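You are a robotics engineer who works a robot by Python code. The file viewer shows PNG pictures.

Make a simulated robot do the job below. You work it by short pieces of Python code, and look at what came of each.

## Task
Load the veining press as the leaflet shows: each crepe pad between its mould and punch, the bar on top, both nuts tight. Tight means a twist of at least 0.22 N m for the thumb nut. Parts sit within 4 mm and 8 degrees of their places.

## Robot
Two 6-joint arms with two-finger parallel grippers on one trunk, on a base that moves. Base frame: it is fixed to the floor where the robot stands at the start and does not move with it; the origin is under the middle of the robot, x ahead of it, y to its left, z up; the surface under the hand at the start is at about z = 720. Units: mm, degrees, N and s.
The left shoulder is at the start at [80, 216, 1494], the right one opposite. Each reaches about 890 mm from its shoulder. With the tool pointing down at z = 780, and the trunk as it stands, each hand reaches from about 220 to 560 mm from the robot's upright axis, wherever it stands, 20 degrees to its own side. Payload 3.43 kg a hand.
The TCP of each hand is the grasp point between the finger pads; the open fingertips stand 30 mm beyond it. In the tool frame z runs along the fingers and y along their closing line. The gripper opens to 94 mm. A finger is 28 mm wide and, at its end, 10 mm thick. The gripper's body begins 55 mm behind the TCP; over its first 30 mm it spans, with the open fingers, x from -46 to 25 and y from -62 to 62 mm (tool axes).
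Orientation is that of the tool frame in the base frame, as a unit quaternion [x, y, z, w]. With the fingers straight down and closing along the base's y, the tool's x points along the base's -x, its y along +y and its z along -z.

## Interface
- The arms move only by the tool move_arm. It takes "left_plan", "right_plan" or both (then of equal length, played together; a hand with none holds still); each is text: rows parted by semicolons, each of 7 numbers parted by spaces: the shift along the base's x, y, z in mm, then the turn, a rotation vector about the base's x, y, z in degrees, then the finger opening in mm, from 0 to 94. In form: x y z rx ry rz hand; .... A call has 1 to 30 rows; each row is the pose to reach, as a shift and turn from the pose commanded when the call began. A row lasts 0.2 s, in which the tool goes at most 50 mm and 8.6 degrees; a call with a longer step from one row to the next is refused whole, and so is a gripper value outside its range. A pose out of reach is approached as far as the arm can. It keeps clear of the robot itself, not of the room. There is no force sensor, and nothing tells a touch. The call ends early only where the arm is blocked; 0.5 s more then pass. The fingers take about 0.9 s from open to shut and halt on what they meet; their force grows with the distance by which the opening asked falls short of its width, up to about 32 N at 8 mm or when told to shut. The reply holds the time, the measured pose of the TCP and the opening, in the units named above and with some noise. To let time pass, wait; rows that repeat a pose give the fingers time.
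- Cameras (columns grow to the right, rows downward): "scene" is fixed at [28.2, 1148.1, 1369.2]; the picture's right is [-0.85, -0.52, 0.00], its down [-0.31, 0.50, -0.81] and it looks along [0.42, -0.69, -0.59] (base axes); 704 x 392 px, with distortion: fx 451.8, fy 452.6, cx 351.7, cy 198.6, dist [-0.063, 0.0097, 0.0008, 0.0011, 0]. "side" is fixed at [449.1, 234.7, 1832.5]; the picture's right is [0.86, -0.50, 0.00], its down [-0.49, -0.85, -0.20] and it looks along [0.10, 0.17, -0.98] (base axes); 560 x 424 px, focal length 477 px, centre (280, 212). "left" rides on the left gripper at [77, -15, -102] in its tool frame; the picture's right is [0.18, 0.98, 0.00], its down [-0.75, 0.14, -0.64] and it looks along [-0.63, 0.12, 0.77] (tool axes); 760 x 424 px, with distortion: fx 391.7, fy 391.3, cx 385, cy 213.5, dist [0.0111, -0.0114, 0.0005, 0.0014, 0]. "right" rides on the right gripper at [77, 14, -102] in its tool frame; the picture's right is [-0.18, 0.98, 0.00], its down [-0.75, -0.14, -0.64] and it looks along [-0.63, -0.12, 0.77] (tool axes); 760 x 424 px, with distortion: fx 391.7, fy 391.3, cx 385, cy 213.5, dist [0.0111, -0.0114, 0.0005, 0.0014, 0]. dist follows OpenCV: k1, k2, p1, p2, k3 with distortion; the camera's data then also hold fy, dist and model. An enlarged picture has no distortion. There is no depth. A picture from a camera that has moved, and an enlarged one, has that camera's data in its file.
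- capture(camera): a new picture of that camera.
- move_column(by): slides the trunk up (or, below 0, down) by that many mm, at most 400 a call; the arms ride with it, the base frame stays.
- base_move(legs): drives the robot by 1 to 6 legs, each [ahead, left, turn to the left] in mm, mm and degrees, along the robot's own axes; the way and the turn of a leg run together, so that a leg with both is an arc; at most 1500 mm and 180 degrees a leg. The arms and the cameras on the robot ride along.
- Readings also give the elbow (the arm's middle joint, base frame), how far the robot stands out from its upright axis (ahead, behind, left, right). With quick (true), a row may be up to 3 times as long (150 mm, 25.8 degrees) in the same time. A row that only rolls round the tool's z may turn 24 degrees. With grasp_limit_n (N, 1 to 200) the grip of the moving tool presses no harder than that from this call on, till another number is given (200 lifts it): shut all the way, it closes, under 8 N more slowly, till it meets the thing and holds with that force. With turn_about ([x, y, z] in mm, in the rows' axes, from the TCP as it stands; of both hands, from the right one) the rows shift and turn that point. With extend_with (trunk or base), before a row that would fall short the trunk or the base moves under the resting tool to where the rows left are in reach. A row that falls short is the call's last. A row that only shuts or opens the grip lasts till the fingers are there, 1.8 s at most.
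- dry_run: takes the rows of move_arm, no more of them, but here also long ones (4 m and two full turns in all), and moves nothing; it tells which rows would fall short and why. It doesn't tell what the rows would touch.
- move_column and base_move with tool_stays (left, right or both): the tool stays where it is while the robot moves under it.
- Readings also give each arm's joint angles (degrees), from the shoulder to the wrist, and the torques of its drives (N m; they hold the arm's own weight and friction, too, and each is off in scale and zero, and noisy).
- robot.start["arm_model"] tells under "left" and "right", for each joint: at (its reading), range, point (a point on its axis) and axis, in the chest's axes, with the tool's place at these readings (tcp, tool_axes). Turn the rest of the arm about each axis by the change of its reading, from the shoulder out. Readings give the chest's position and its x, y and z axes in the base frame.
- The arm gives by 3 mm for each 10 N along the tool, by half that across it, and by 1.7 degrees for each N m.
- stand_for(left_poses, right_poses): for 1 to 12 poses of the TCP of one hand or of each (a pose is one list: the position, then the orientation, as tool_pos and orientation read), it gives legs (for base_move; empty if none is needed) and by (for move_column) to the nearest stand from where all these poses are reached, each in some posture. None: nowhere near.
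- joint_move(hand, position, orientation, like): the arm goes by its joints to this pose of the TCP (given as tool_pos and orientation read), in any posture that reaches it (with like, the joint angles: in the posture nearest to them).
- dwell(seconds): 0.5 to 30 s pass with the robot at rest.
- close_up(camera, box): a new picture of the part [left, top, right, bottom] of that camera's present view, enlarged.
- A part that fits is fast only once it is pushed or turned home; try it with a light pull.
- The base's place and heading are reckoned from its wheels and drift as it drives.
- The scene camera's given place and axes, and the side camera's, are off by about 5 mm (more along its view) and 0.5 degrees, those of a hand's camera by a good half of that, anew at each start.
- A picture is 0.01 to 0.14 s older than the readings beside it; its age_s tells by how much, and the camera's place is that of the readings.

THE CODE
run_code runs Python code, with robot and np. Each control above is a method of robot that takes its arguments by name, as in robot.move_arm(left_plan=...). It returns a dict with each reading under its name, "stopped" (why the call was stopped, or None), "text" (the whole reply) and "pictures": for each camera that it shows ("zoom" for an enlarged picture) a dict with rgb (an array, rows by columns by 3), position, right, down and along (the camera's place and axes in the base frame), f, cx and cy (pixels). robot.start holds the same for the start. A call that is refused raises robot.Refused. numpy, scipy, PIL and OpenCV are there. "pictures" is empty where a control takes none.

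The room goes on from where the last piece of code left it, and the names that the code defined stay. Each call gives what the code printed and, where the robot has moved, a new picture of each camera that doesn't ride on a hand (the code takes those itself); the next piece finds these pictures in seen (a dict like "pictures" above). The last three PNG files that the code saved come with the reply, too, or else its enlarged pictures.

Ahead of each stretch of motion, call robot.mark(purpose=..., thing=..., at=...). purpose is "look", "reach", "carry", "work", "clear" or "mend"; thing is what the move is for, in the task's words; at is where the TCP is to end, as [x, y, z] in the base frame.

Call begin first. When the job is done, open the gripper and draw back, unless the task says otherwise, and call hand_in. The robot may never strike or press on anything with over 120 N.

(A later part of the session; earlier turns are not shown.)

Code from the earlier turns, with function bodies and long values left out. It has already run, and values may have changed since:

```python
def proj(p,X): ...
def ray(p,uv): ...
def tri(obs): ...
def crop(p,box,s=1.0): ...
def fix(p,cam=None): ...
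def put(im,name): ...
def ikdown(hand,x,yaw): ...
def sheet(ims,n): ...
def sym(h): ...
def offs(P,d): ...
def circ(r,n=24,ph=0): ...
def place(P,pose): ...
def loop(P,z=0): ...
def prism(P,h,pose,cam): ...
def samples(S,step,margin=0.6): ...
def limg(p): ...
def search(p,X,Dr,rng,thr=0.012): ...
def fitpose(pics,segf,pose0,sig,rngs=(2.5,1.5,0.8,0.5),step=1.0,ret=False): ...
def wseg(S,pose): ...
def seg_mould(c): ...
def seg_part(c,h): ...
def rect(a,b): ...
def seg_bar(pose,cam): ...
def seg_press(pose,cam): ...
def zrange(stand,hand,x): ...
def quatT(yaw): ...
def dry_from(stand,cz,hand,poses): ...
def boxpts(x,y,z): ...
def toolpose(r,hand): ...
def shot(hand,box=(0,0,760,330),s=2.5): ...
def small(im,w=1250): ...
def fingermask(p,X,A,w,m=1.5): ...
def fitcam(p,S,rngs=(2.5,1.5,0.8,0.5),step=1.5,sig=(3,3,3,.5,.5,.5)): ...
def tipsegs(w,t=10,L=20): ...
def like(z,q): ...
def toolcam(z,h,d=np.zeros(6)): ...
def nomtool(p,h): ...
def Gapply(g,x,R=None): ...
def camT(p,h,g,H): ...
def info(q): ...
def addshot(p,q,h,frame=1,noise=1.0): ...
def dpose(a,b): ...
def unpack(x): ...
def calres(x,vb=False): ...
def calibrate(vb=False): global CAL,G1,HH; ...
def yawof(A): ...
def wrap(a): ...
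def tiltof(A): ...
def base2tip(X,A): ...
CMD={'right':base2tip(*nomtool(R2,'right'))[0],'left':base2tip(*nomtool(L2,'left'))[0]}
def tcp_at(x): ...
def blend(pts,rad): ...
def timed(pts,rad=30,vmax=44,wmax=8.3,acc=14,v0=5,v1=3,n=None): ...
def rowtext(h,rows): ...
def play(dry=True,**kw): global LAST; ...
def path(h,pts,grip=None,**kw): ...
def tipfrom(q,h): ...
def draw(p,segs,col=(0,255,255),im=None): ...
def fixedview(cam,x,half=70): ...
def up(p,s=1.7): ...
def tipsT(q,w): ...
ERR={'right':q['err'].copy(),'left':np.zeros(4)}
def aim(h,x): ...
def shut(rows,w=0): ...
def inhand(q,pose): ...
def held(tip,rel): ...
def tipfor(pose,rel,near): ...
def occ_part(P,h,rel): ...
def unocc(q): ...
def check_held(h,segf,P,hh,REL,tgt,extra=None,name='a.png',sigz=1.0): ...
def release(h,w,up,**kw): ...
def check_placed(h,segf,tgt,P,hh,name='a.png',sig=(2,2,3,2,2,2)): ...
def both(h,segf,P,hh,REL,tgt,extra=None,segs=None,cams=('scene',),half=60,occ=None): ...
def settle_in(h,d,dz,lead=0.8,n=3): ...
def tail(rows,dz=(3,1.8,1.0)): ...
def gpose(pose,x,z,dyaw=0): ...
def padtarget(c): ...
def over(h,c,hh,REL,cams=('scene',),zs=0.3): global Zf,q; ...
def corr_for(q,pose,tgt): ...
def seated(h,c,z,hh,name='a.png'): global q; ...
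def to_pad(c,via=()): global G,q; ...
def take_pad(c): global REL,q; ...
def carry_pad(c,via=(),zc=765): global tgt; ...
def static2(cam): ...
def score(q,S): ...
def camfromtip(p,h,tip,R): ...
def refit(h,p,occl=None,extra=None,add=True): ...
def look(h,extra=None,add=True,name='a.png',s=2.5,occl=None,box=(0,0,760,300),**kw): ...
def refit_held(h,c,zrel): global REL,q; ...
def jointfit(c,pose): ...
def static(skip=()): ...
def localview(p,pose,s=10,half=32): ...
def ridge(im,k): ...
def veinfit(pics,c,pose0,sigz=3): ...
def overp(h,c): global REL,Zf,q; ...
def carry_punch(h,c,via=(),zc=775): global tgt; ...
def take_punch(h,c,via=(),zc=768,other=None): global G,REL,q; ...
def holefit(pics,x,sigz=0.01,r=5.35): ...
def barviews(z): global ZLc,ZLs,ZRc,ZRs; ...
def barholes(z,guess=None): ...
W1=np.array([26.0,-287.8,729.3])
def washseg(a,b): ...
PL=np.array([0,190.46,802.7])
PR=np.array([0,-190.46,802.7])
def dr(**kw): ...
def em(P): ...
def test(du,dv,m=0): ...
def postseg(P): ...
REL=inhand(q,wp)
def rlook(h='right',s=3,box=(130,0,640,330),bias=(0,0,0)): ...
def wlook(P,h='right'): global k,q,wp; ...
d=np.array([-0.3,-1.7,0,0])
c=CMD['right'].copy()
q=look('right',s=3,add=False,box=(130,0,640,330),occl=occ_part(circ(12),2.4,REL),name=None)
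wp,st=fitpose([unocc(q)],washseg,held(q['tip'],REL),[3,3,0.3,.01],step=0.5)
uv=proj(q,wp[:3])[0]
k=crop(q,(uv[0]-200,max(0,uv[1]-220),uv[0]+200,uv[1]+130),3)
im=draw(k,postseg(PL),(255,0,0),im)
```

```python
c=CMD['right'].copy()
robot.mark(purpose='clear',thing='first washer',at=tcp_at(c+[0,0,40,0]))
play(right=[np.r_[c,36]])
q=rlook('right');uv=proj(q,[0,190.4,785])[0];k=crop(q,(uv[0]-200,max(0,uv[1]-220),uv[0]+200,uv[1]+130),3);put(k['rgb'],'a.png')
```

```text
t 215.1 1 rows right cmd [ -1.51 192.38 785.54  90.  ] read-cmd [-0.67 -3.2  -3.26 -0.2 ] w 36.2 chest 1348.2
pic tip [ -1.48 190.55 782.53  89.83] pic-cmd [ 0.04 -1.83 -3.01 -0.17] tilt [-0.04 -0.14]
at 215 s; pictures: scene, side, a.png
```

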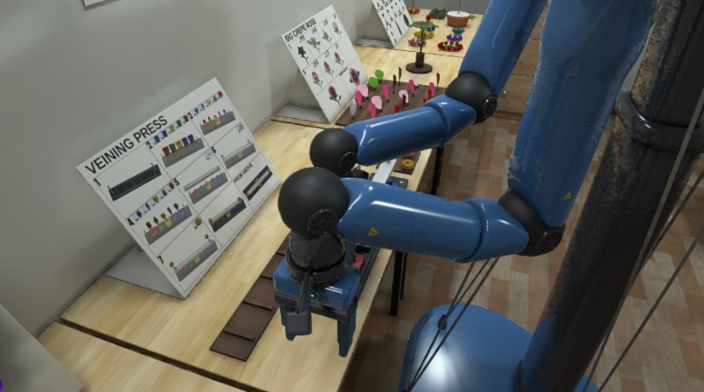

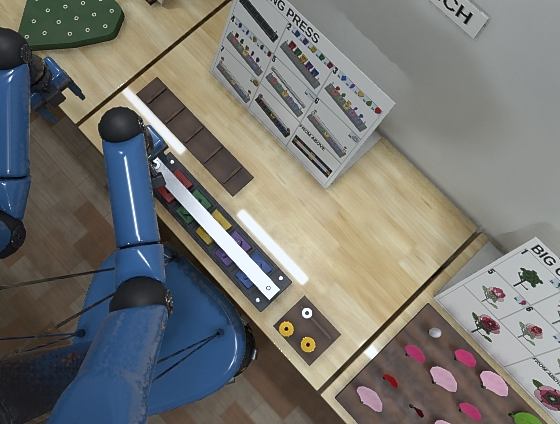

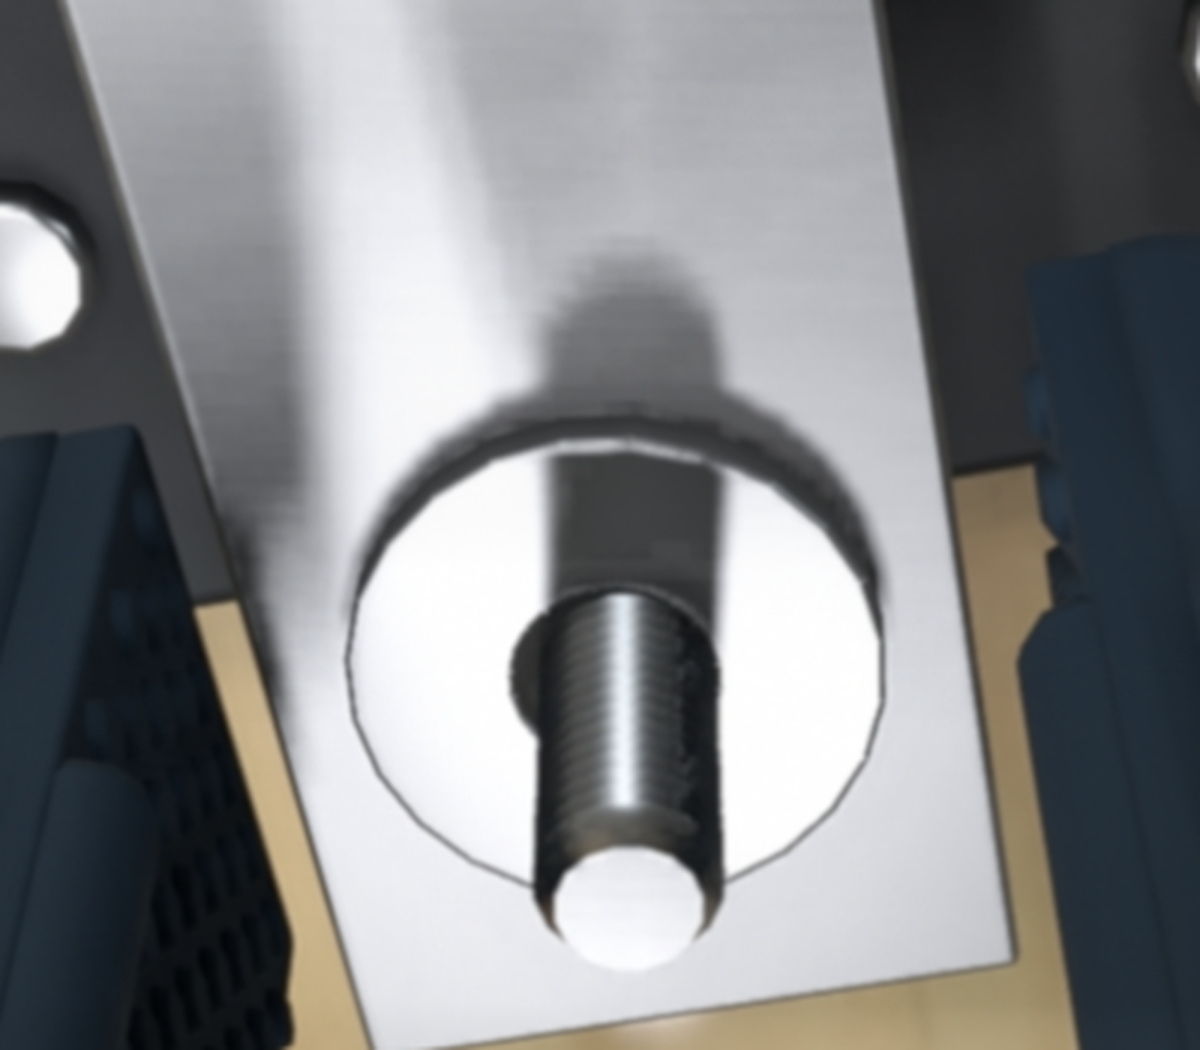

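```python
ERR['right']=np.array([1.0,-1.6,-1.5,0])
c=CMD['right'].copy();g=aim('right',[W1[0],W1[1]-0.3,726.2,90])
rows=tail(path('right',[c+[0,-8,38,0],[18,-215,824,90],g+[0,0,60,0],g+[0,0,5.8,0]],rad=40));print(np.round(rows,0)[:,:3].tolist())
robot.mark(purpose='reach',thing='second washer',at=tcp_at(g))
play(right=rows)
q=look('right',s=2.5,add=False,box=(0,0,760,330),name=None)
wp,st=fitpose([q],washseg,np.r_[W1,0],[3,3,0.05,.01],step=0.5);print('washer',wp,st,'rel',inhand(q,wp))
put(small(draw(q,np.r_[wseg(washseg(0,0),wp),tipsT(q,36),q['S']])),'a.png')
Z=fixedview('scene',W1,45);put(small(draw(Z,tipsT(q,36))),'b.png')
```

```text
[[-2.0, 190.0, 797.0], [-1.0, 178.0, 815.0], [0.0, 151.0, 823.0], [2.0, 110.0, 824.0], [4.0, 68.0, 824.0], [6.0, 26.0, 824.0], [8.0, -17.0, 824.0], [10.0, -59.0, 824.0], [12.0, -101.0, 824.0], [15.0, -144.0, 824.0], [17.0, -186.0, 824.0], [19.0, -227.0, 816.0], [23.0, -262.0, 799.0], [24.0, -281.0, 776.0], [25.0, -286.0, 755.0], [25.0, -286.0, 740.0], [25.0, -286.0, 734.0], [25.0, -286.0, 730.0], [25.0, -286.0, 729.0], [25.0, -286.0, 728.0]]
t 219.4 20 rows right cmd [  25.  -286.5  727.7   90. ] read-cmd [-1.14 -3.05  1.02 -0.2 ] w 36.2 chest 1348.2
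  cands [(38, [0.0, -1.3, -0.5]), (37, [0.4, -1.9, 0.3]), (30, [0.8, 0.8, -3.2]), (27, [0.8, -0.7, -3.2]), (27, [0.2, -3.4, 1.0])]
right (96, 0.99, 0.01) tip [  25.04 -287.76  727.17   89.96] tilt [ 0.04 -0.17] true-cmd [ 0.04 -1.26 -0.53 -0.04]
washer [  25.91 -284.22  729.3     0.  ] (60, 1.0, 0.05) rel [  3.53  -0.86   2.13 -89.96]
at 219 s; pictures: scene, side, a.png, b.png
```

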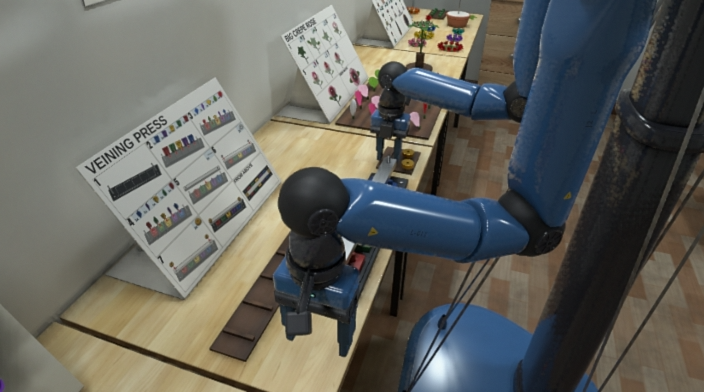

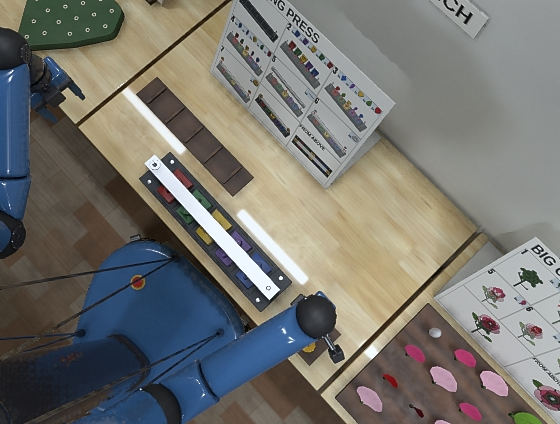

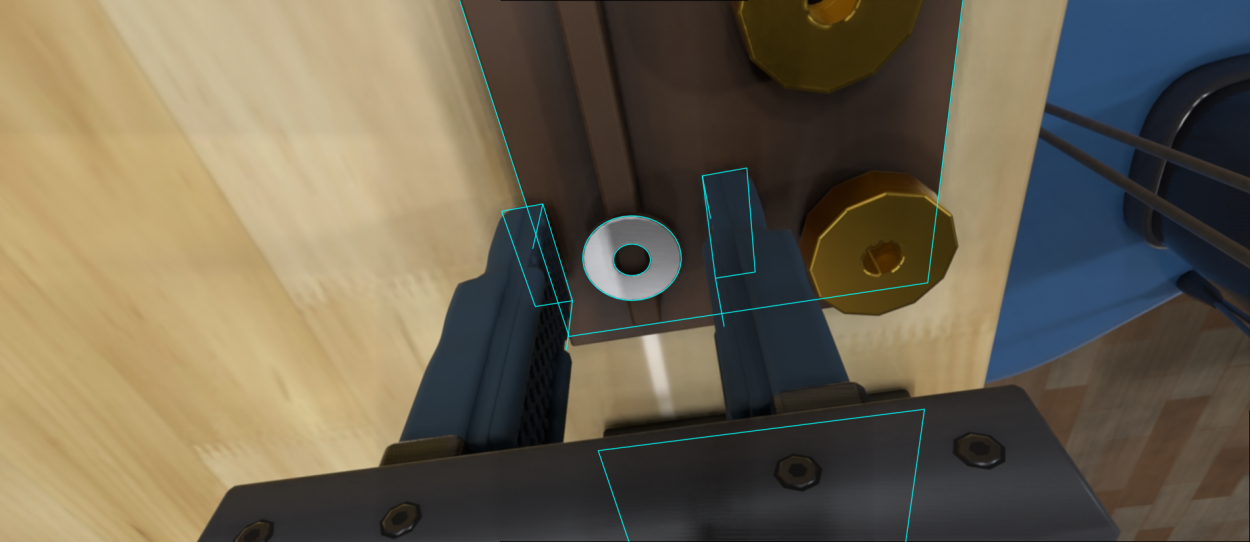

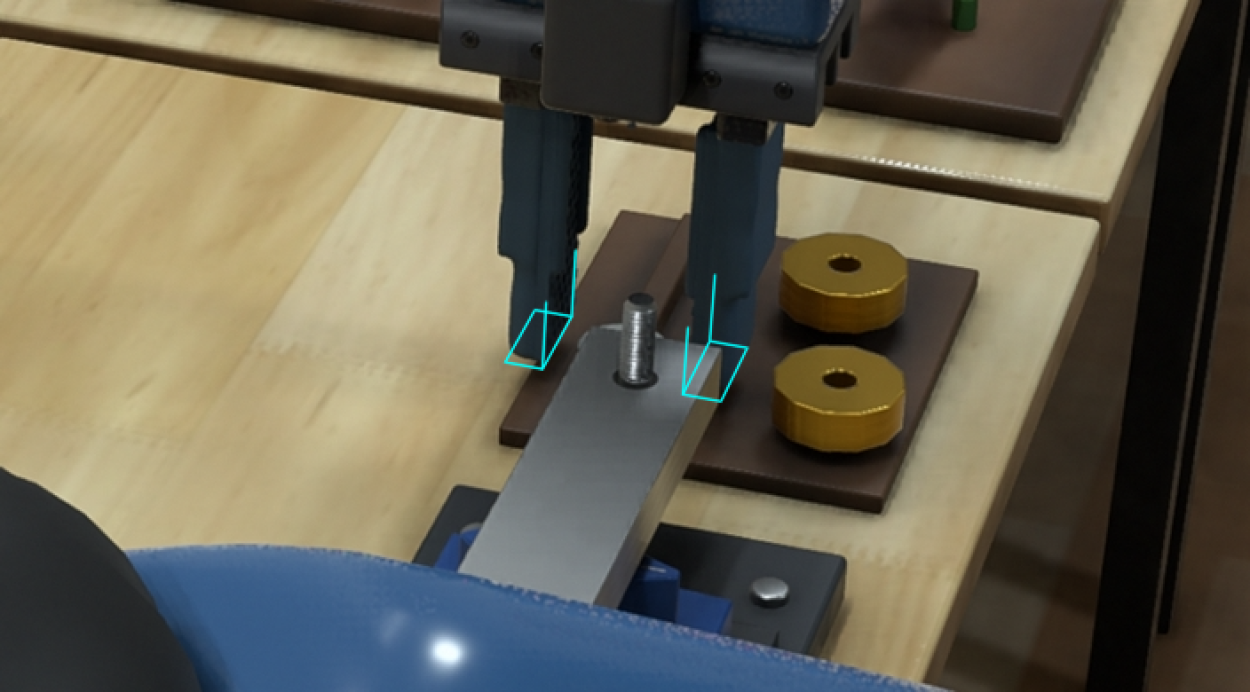

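```python
ERR['right']=np.array([0,-4.5,-0.5,0])
WS=wseg(washseg(0,0),np.r_[W1,0])
q=look('right',s=3,add=False,box=(200,0,640,260),name=None,extra=WS)
wp,st=fitpose([q],washseg,np.r_[W1,0],[3,3,0.05,.01],step=0.5);print('washer',wp,st,'rel',inhand(q,wp))
wp2,st=fitpose([q],lambda a,b:loop(circ(12,48)),np.r_[W1,0],[3,3,5,.01],step=0.5);print('washer free z',wp2,st,'rel',inhand(q,wp2))
put(small(draw(q,np.r_[tipsT(q,36),q['S']])),'a.png')
Z=fixedview('scene',W1,45);put(small(draw(Z,tipsT(q,36))),'b.png')
```

```text
cands [(128, [0.1, -4.8, -0.6]), (128, [0.1, -4.8, -0.6]), (127, [0.1, -4.8, -0.6]), (124, [0.1, -5.0, -0.2]), (124, [-0.0, -5.2, -0.0])]
right (191, 0.99, 0.03) tip [  25.11 -291.29  727.08   89.9 ] tilt [-0.08 -0.06] true-cmd [ 0.11 -4.79 -0.62 -0.1 ]
washer [  25.97 -287.83  729.3     0.  ] (60, 1.0, 0.04) rel [  3.46  -0.85   2.21 -89.9 ]
washer free z [  26.12 -287.    727.98   -0.  ] (48, 1.0, 0.04) rel [  4.3  -1.    0.9 -89.9]
at 219 s; pictures: a.png, b.png
```

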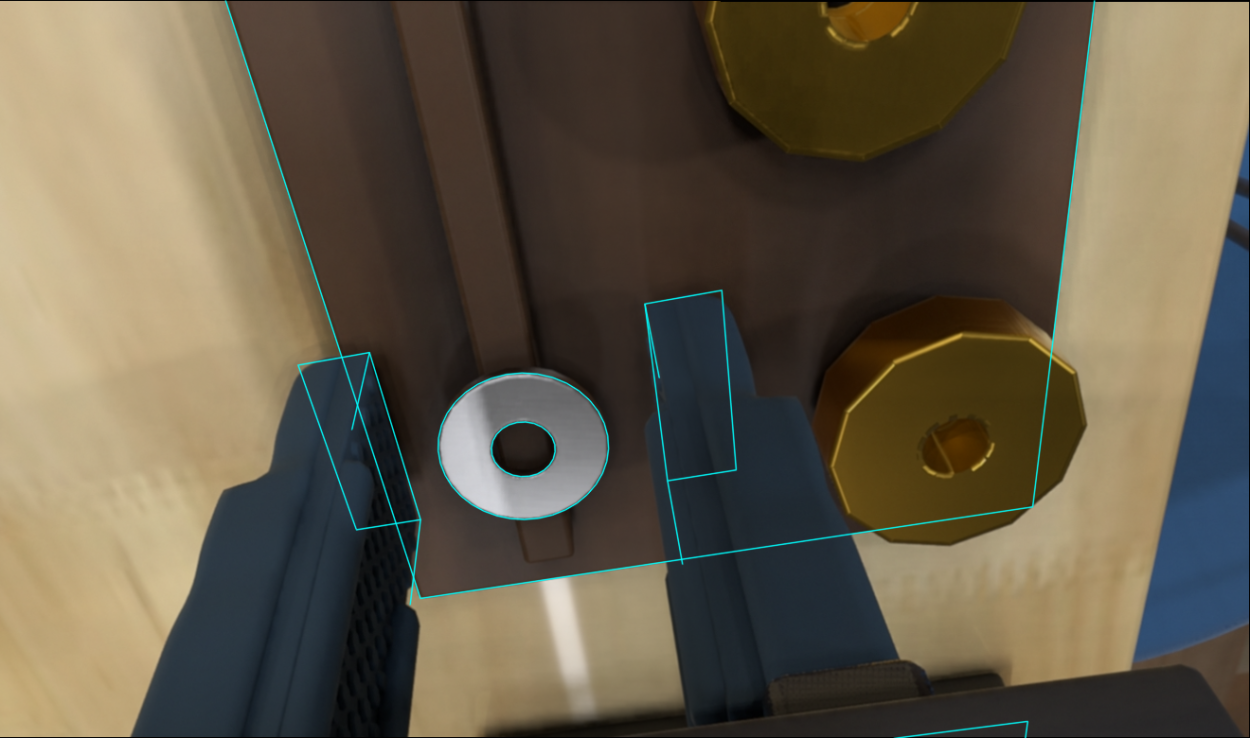

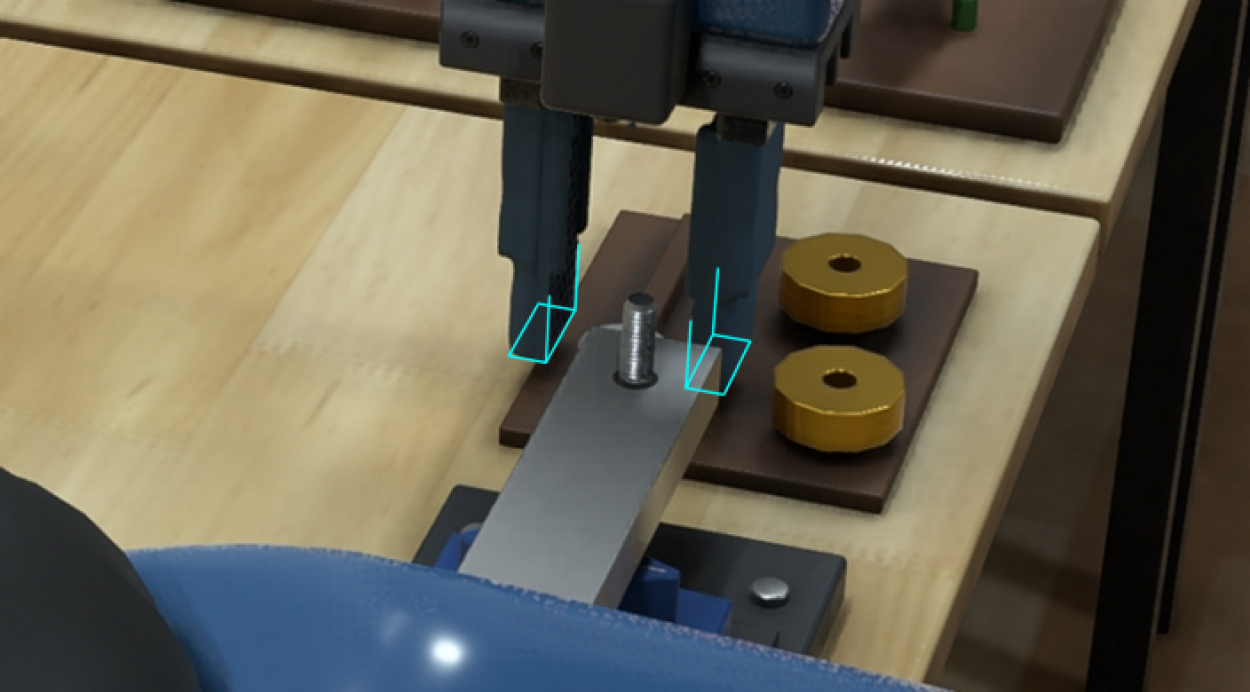

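```python
c=CMD['right'].copy();d=np.array([0.7,2.6,-1.6,0])
play(right=[np.r_[c+d*.7,33],np.r_[c+d,31],np.r_[c+d,0]])
ERR['right']=np.array([0.1,-4.5,-0.7,0])
q=look('right',s=3,add=False,box=(200,0,640,260),name=None,occl=occ_part(circ(12),2.4,REL))
wp,st=fitpose([unocc(q)],washseg,np.r_[W1,0],[3,3,0.05,.01],step=0.5);print('washer',wp,st,'rel',inhand(q,wp))
wp6,st=fitpose([unocc(q)],washseg,np.r_[wp,0,0],[3,3,0.5,.01,10,10],step=0.5);print(wp6,st)
put(small(draw(q,np.r_[wseg(washseg(0,0),wp),q['S']])),'a.png')
```

```text
t 220.9 3 rows right cmd [  25.7 -283.9  726.1   90. ] read-cmd [ 0.65 -3.86 -0.28 -0.2 ] w 23.3 chest 1348.2
  cands [(45, [0.3, -3.7, -1.8]), (45, [0.3, -3.7, -1.8]), (44, [0.3, -3.6, -1.9]), (38, [0.1, -4.5, -0.7]), (35, [-0.0, -4.5, -0.7])]
right (118, 1.0, 0.03) tip [  26.   -287.56  724.27   89.88] tilt [-0.05 -0.03] true-cmd [ 0.3  -3.66 -1.83 -0.12]
washer [  25.96 -287.1   729.3     0.  ] (43, 1.0, 0.05) rel [  0.46   0.04   5.03 -89.88]
[  25.96 -287.05  729.25    0.     -1.06   -0.59] (43, 1.0, 0.03)
at 221 s; pictures: scene, side, a.png
```

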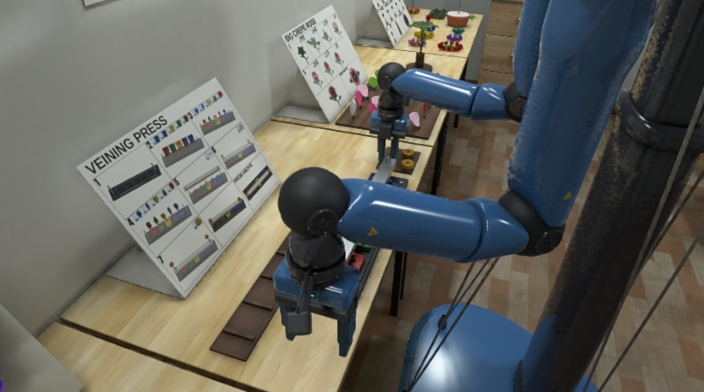

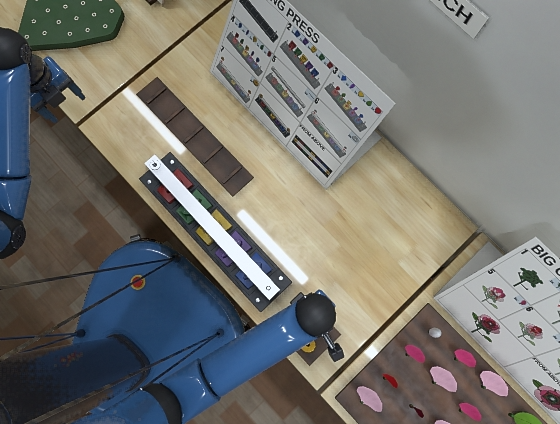

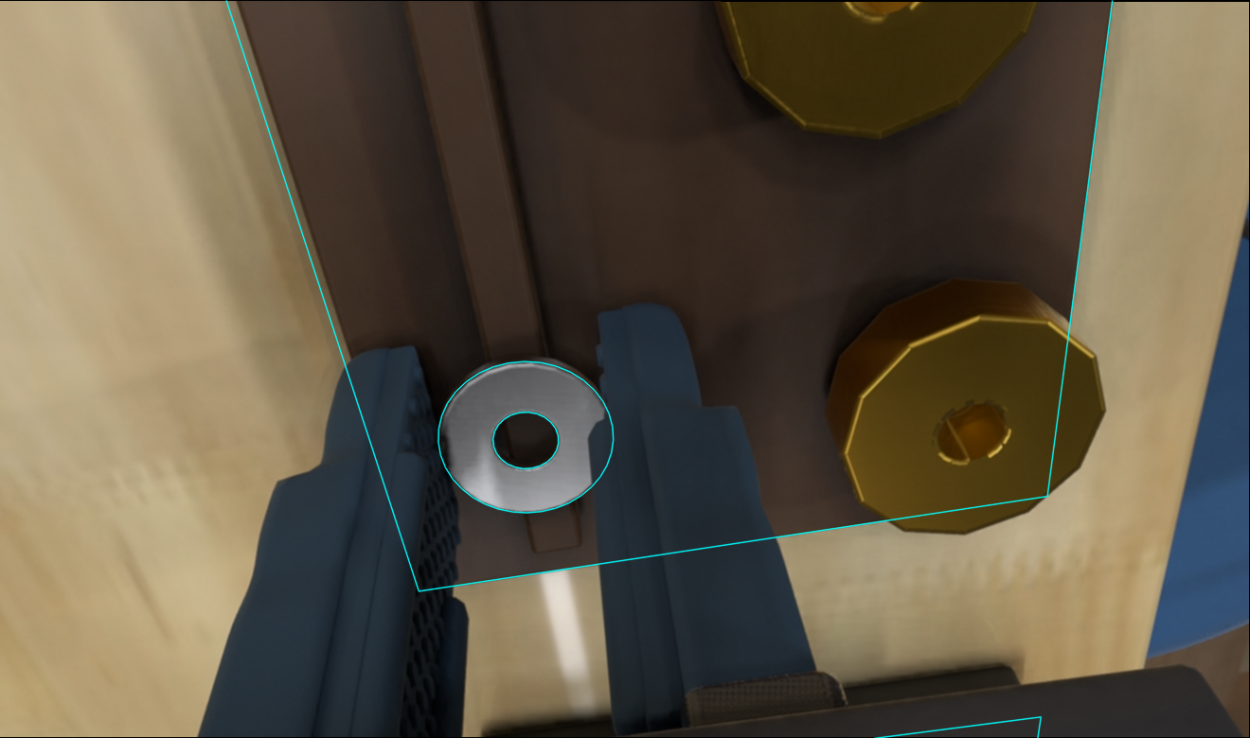

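```python
REL=np.array([0.7,0.0,4.5,0])
ERR['right']=np.array([0.3,-3.7,-1.2,0])
g=aim('right',tipfor(np.r_[PR+[0,0,6.5],90],REL,90));c=CMD['right'].copy()
rows=tail(path('right',[c+[0,0,60,0],[g[0]+8,g[1]-50,822,90],g+[0,-6,14,0],g+[0,0,3,0]],rad=35),(2,1));print(np.round(rows,0)[:,:3].tolist())
robot.mark(purpose='carry',thing='second washer to the right post',at=tcp_at(g-[0,0,21,0]))
play(right=rows)
def wlook2(P,h='right'):
    global q,wp,k,Z
    q=look(h,s=3,add=False,box=(130,0,640,330),occl=occ_part(circ(12),2.4,REL),name=None)
    wp,st=fitpose([unocc(q)],washseg,held(q['tip'],REL),[3,3,0.1,.01],step=0.5);print('washer',wp,st,'rel',inhand(q,wp))
    uv=proj(q,wp[:3])[0];k=crop(q,(uv[0]-200,max(0,uv[1]-220),uv[0]+200,uv[1]+130),3)
    im=draw(k,np.r_[wseg(washseg(0,0),wp),q['S']]);im=draw(k,postseg(P),(255,0,0),im);put(im,'a.png')
    Z=fixedview('scene',P,30);uv=proj(Z,P)[0];H,W=Z['rgb'].shape[:2];kz=crop(Z,(uv[0]-W/6,uv[1]-W/8,uv[0]+W/6,uv[1]+W/8),1200/(W/3))
    put(kz['rgb'],'b.png');im=draw(kz,wseg(washseg(0,0),wp));put(draw(kz,postseg(P),(255,0,0),im),'c.png');globals()['kz']=kz
wlook2(PR)
```

```text
[[26.0, -284.0, 738.0], [25.0, -283.0, 763.0], [21.0, -272.0, 792.0], [14.0, -254.0, 809.0], [6.0, -228.0, 820.0], [2.0, -205.0, 820.0], [-0.0, -192.0, 815.0], [-0.0, -187.0, 809.0], [-0.0, -187.0, 807.0], [-0.0, -187.0, 806.0]]
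t 223.2 10 rows right cmd [  -0.3  -187.46  805.9    90.  ] read-cmd [-2.47 -4.75  0.21 -0.2 ] w 23.3 chest 1348.2
  cands [(123, [-0.9, -3.4, 1.4]), (115, [0.0, -1.6, -4.3]), (115, [-0.0, -1.6, -4.3]), (47, [-0.4, -4.3, -1.2]), (35, [-0.1, -4.7, -1.8])]
right (323, 0.96, 0.01) tip [  -1.15 -190.84  807.33   89.95] tilt [-0.08 -0.03] true-cmd [-0.85 -3.38  1.43 -0.05]
washer [  -1.07 -189.96  811.83   89.95] (43, 0.91, 0.08) rel [ 0.87 -0.08  4.5  -0.  ]
at 223 s; pictures: scene, side, a.png, b.png, c.png
```

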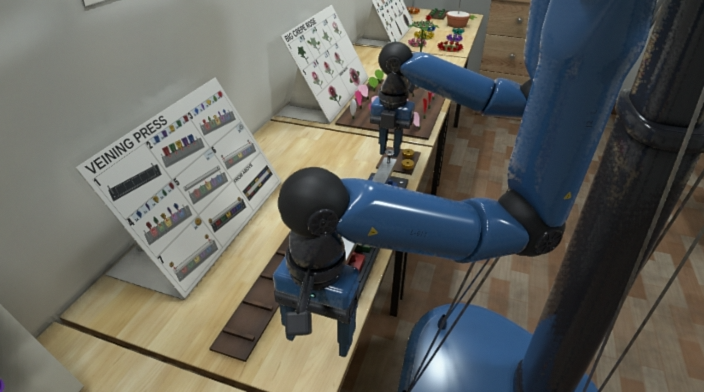

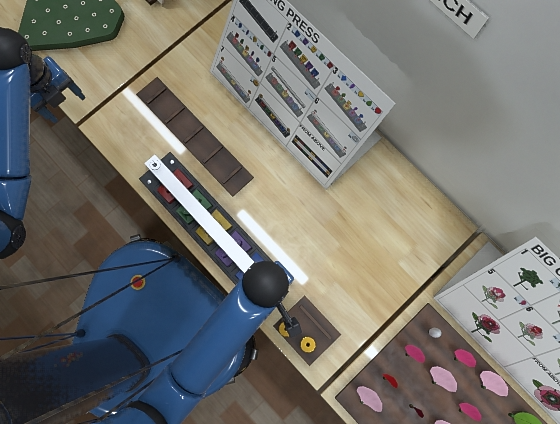

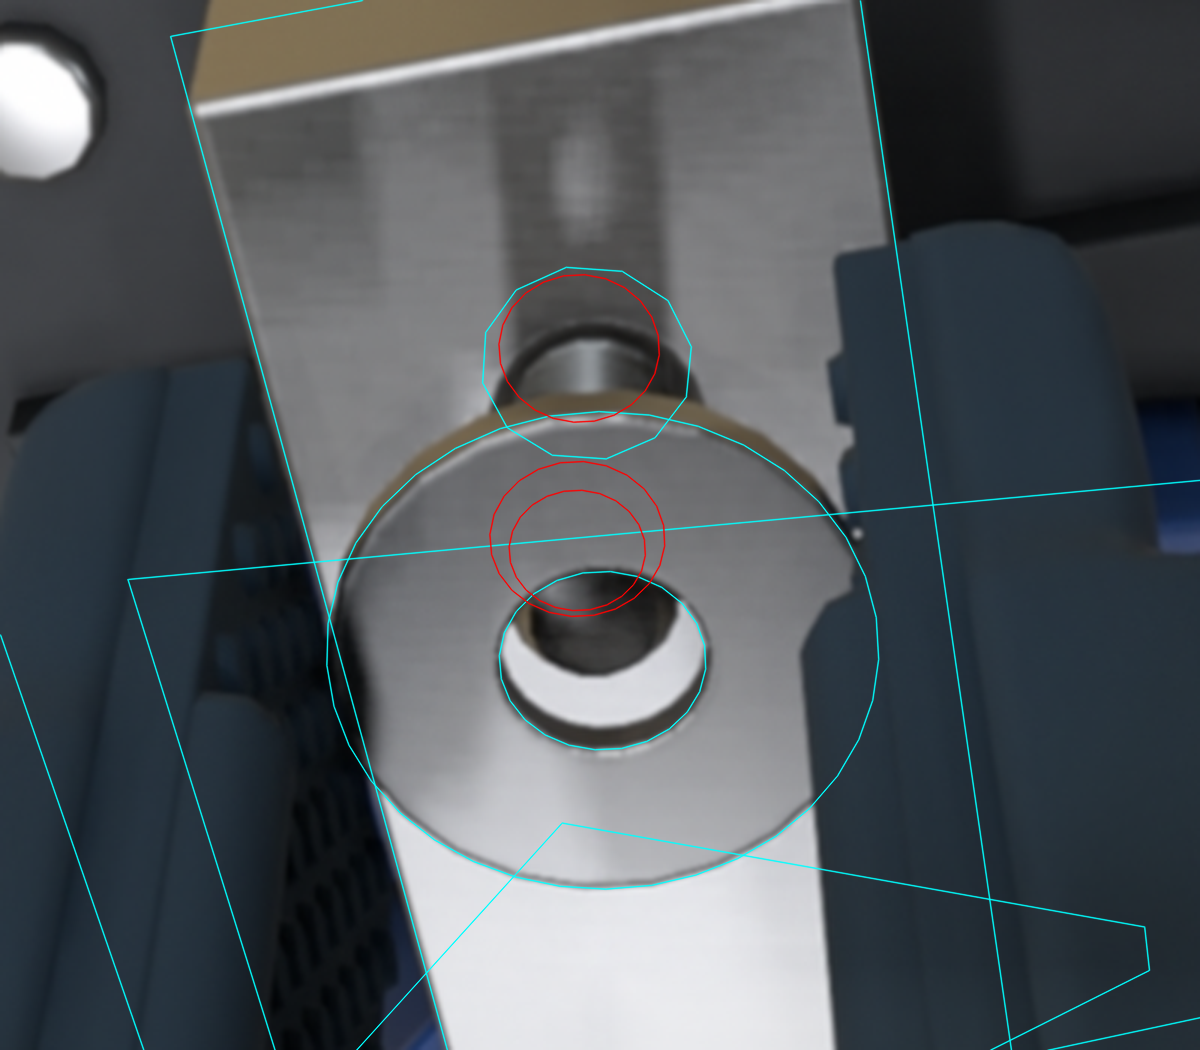

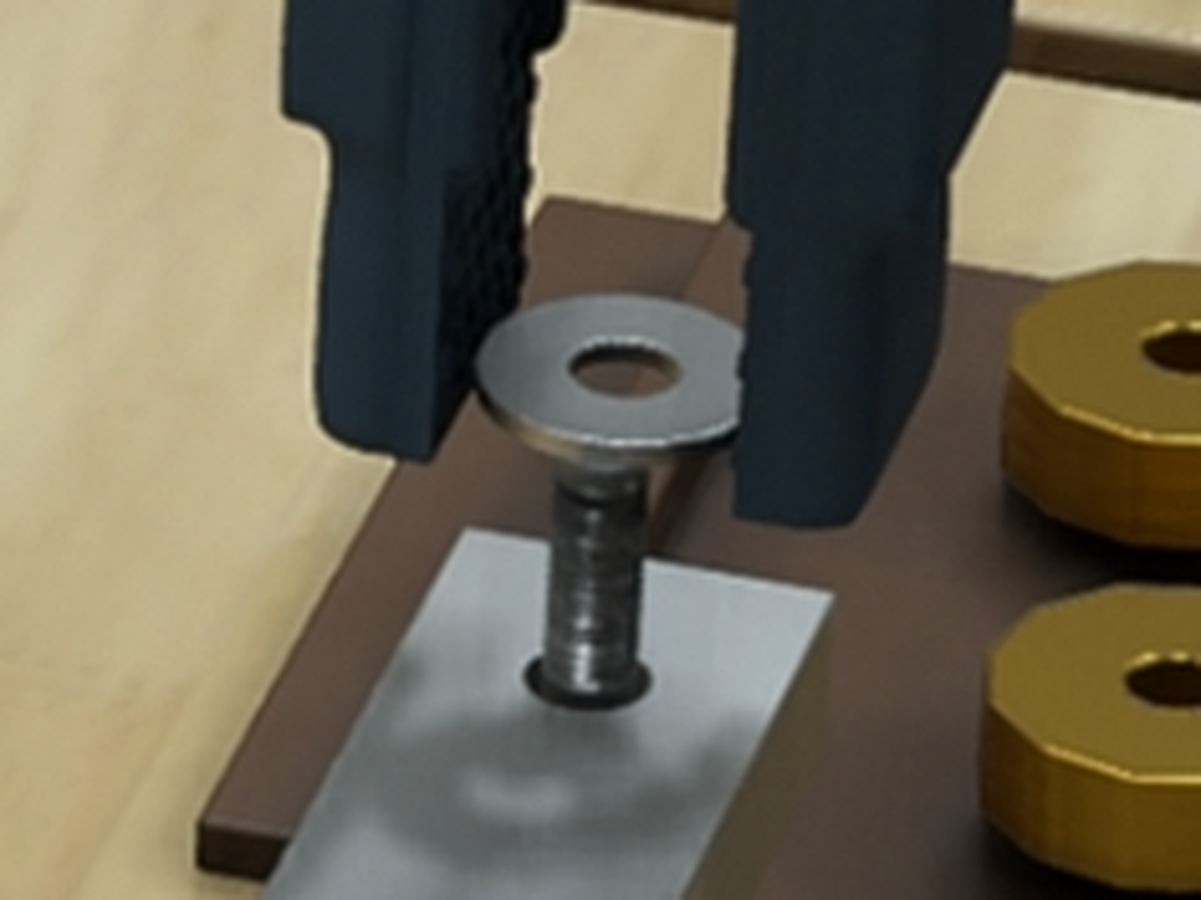

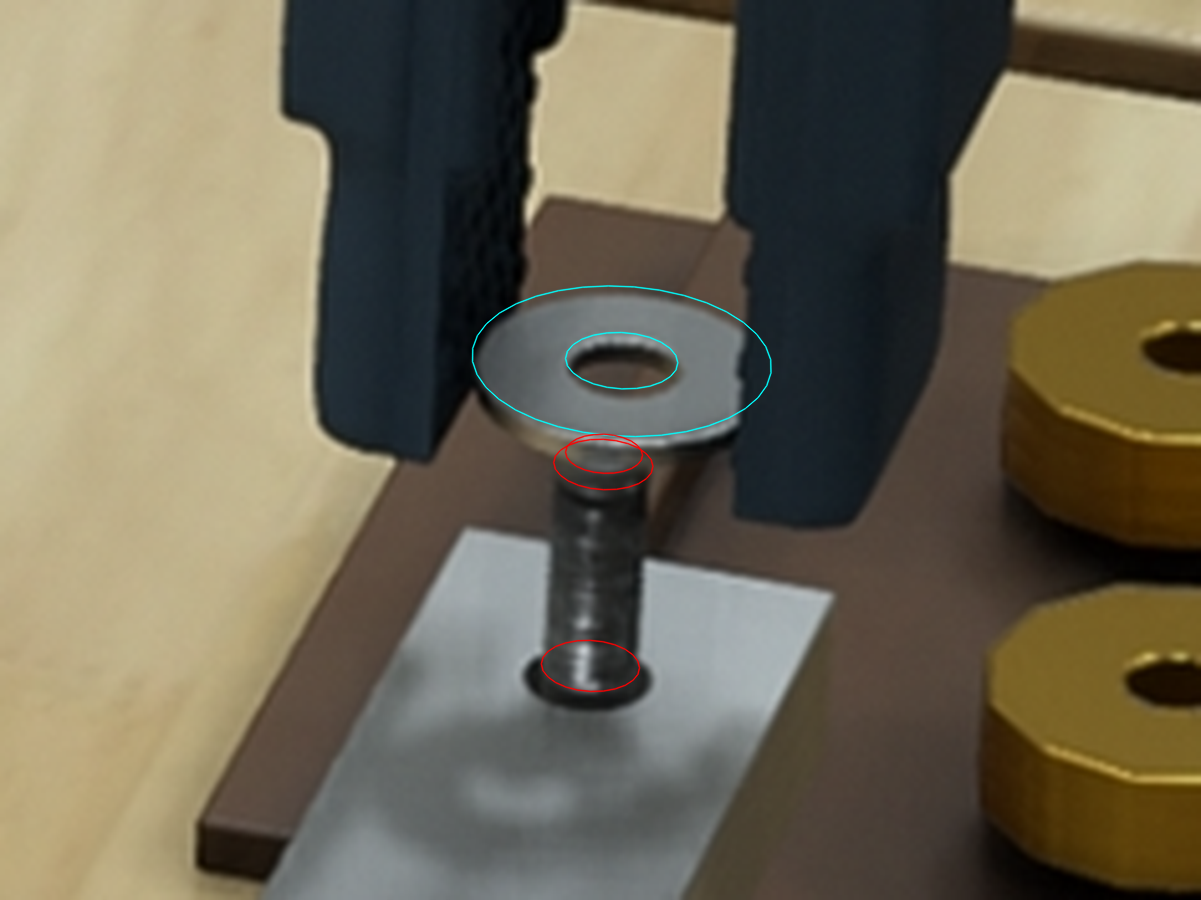

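```python
def shifted(p,uv,X):
    o=dict(p);d=ray(p,np.array([uv],float))[0];d=d/np.linalg.norm(d);r=np.array(X)-np.array(p['position']);o['position']=np.array(p['position'])+(r-d*(r@d));return o
k1=shifted(k,(593,617),PR);k2=shifted(kz,(601,461),PR)
X,res=tri([(k1,np.array([[603,660.]])),(k2,np.array([[625,369.]]))]);print(X,X-PR,res)
```

```text
[  -0.93 -192.67  810.23] [-0.93 -2.21  7.53] [0.1 0.1]
at 223 s; pictures: none, as the robot has not moved
```

```python
c=CMD['right'].copy();d=np.array([0.6,1.7,-4.0,0])
play(right=[np.r_[c+d*[.7,.7,.35,0],0],np.r_[c+d*[1,1,.75,0],0],np.r_[c+d,0]])
ERR['right']=np.array([-0.3,-5.5,-0.6,0])
wlook2(PR)
```

```text
t 224.1 3 rows right cmd [   0.3  -185.76  801.9    90.  ] read-cmd [-1.46 -3.54  0.21 -0.2 ] w 23.3 chest 1348.2
  cands [(133, [-0.1, -5.5, 1.1]), (132, [-0.1, -5.5, 1.1]), (129, [-0.2, -6.2, 0.9]), (126, [-0.0, -6.2, 1.2]), (84, [0.2, -5.3, -0.4])]
right (361, 0.95, 0.04) tip [   0.19 -191.24  802.99   89.89] tilt [-0.18 -0.04] true-cmd [-0.11 -5.48  1.09 -0.11]
washer [   0.24 -190.28  807.48   89.89] (43, 0.98, 0.06) rel [ 0.96 -0.06  4.49 -0.  ]
at 224 s; pictures: scene, side, a.png, b.png, c.png
```

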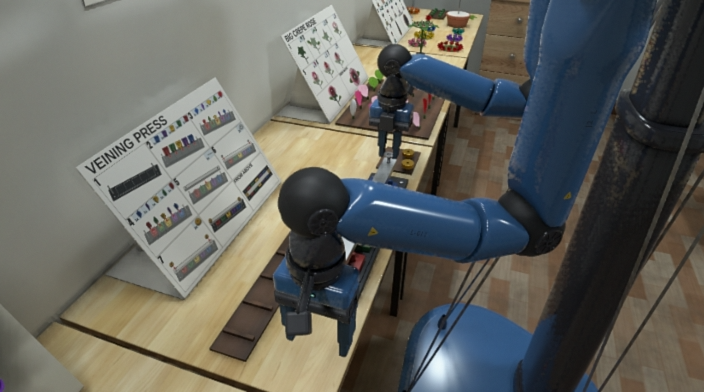

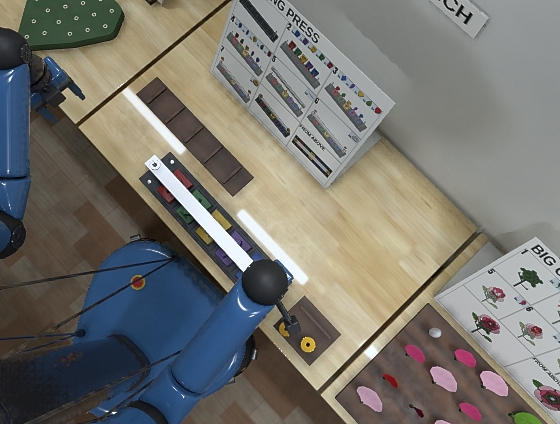

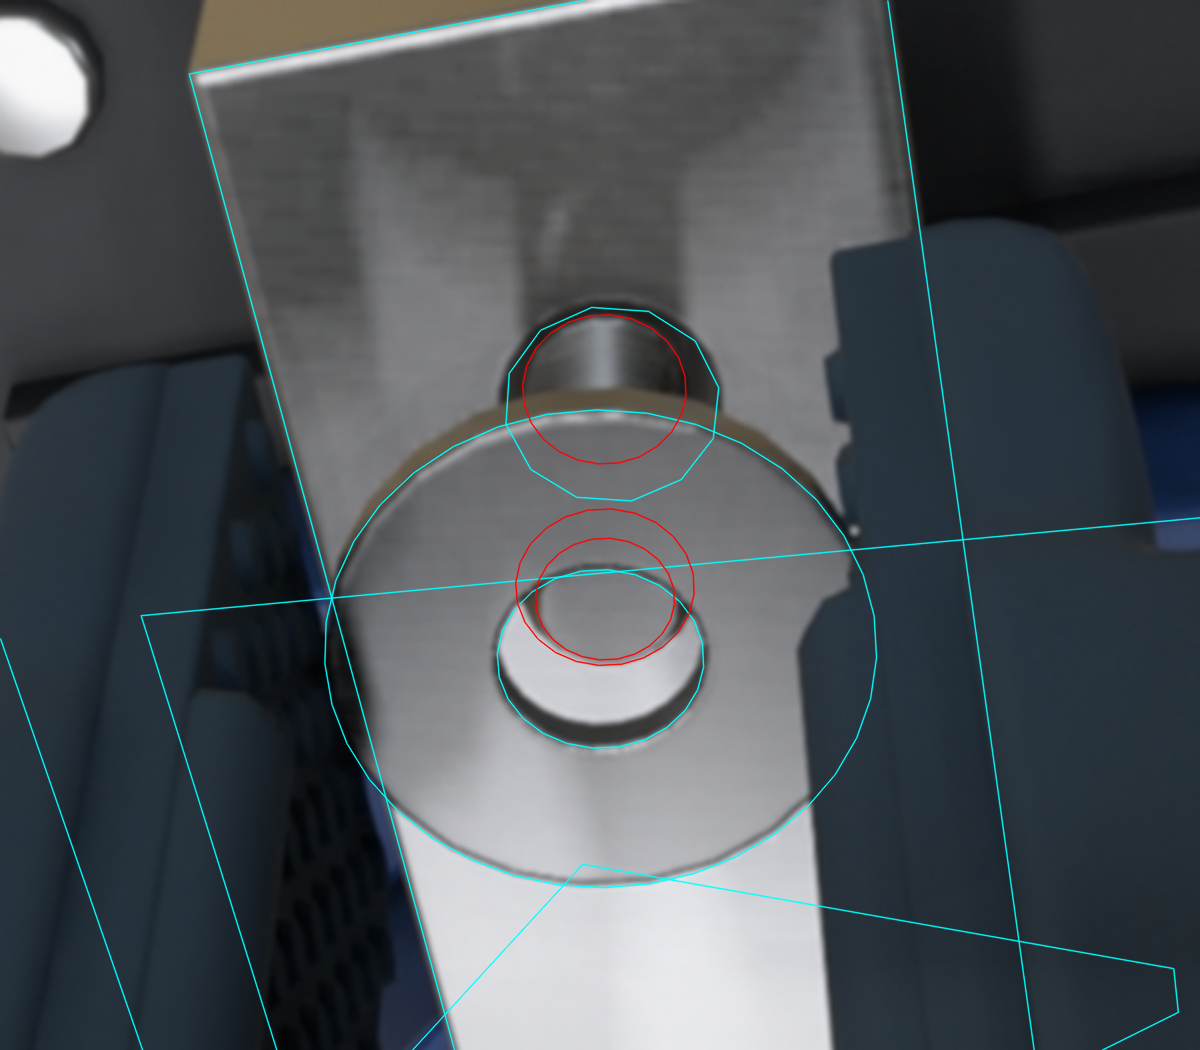

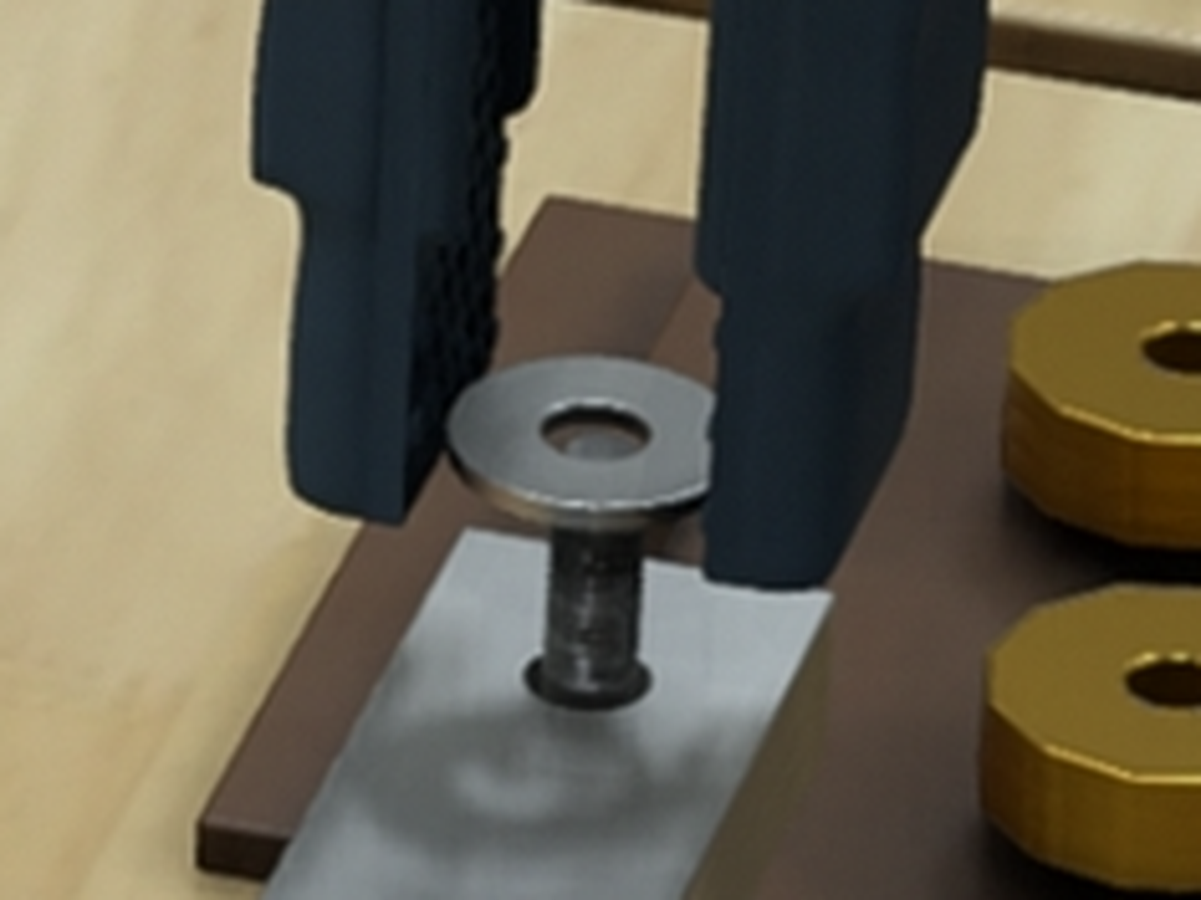

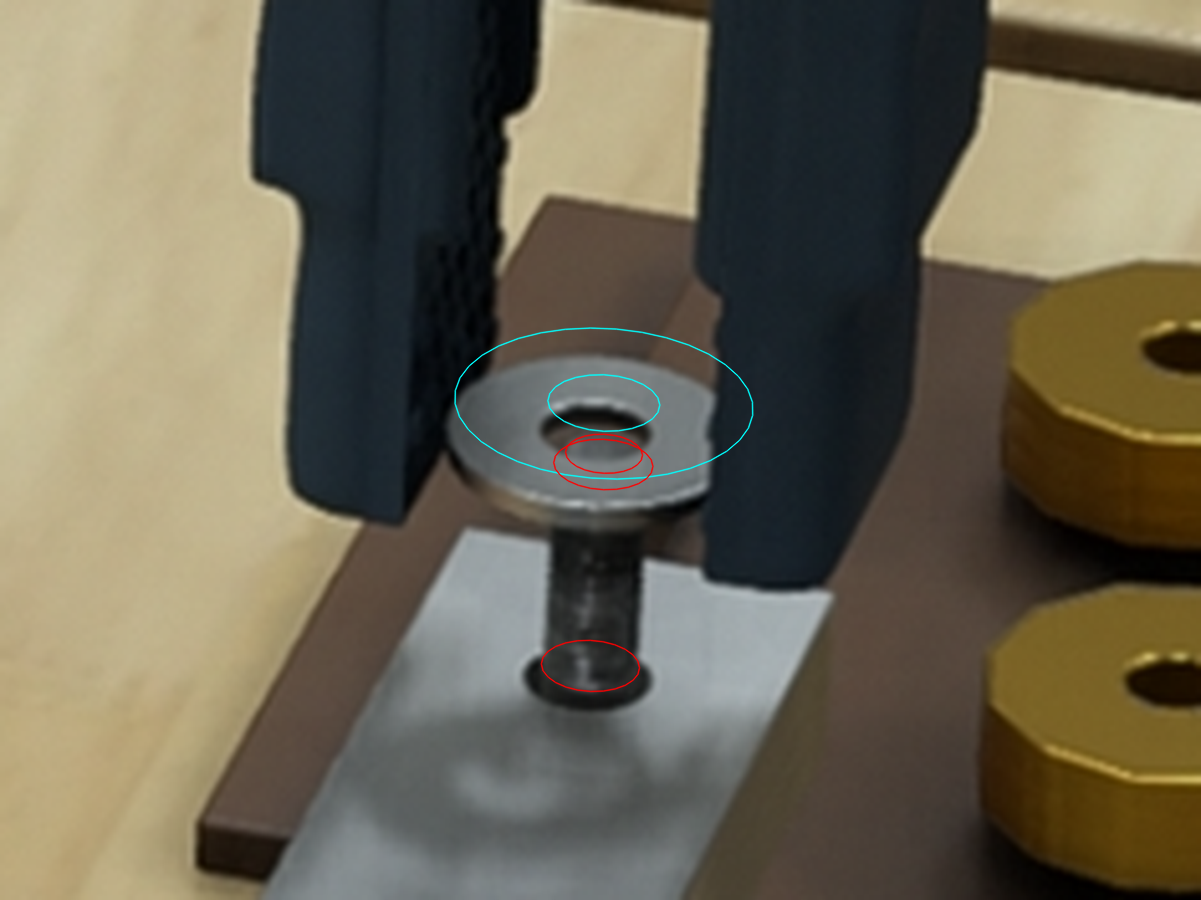

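```python
k1=shifted(k,(606,600),PR);k2=shifted(kz,(601,457),PR)
X,res=tri([(k1,np.array([[600,658.]])),(k2,np.array([[597,431.]]))]);print(X,X-PR,res)
```

```text
[   0.35 -189.39  805.69] [0.35 1.07 2.99] [0.1 0.1]
at 224 s; pictures: none, as the robot has not moved
```

```python
c=CMD['right'].copy();d=np.array([-0.3,-0.9,0,0])
play(right=[np.r_[c+d*a-[0,0,z,0],0] for a,z in ((.8,0.2),(1,0.9),(1,2),(1,3.6),(1,6.5),(1,10),(1,13.5),(1,15.8),(1,16.8))])
ERR['right']=np.array([0.4,-4.6,-0.7,0])
wlook2(PR)
```

```text
t 226.2 9 rows right cmd [  -0.   -186.66  785.1    90.  ] read-cmd [-0.93 -3.63 -0.69 -0.2 ] w 23.3 chest 1348.2
  cands [(107, [0.2, -5.3, 0.3]), (107, [0.2, -5.3, 0.3]), (107, [0.2, -5.3, 0.3]), (68, [-0.2, -4.4, -1.9]), (67, [-0.3, -4.9, -1.3])]
right (278, 0.96, 0.02) tip [   0.18 -191.93  785.43   89.92] tilt [-0.08 -0.04] true-cmd [ 0.18 -5.27  0.33 -0.08]
washer [   0.25 -190.69  789.93   89.92] (39, 0.77, 0.12) rel [ 1.24 -0.06  4.5  -0.  ]
at 226 s; pictures: scene, side, a.png, b.png, c.png
```

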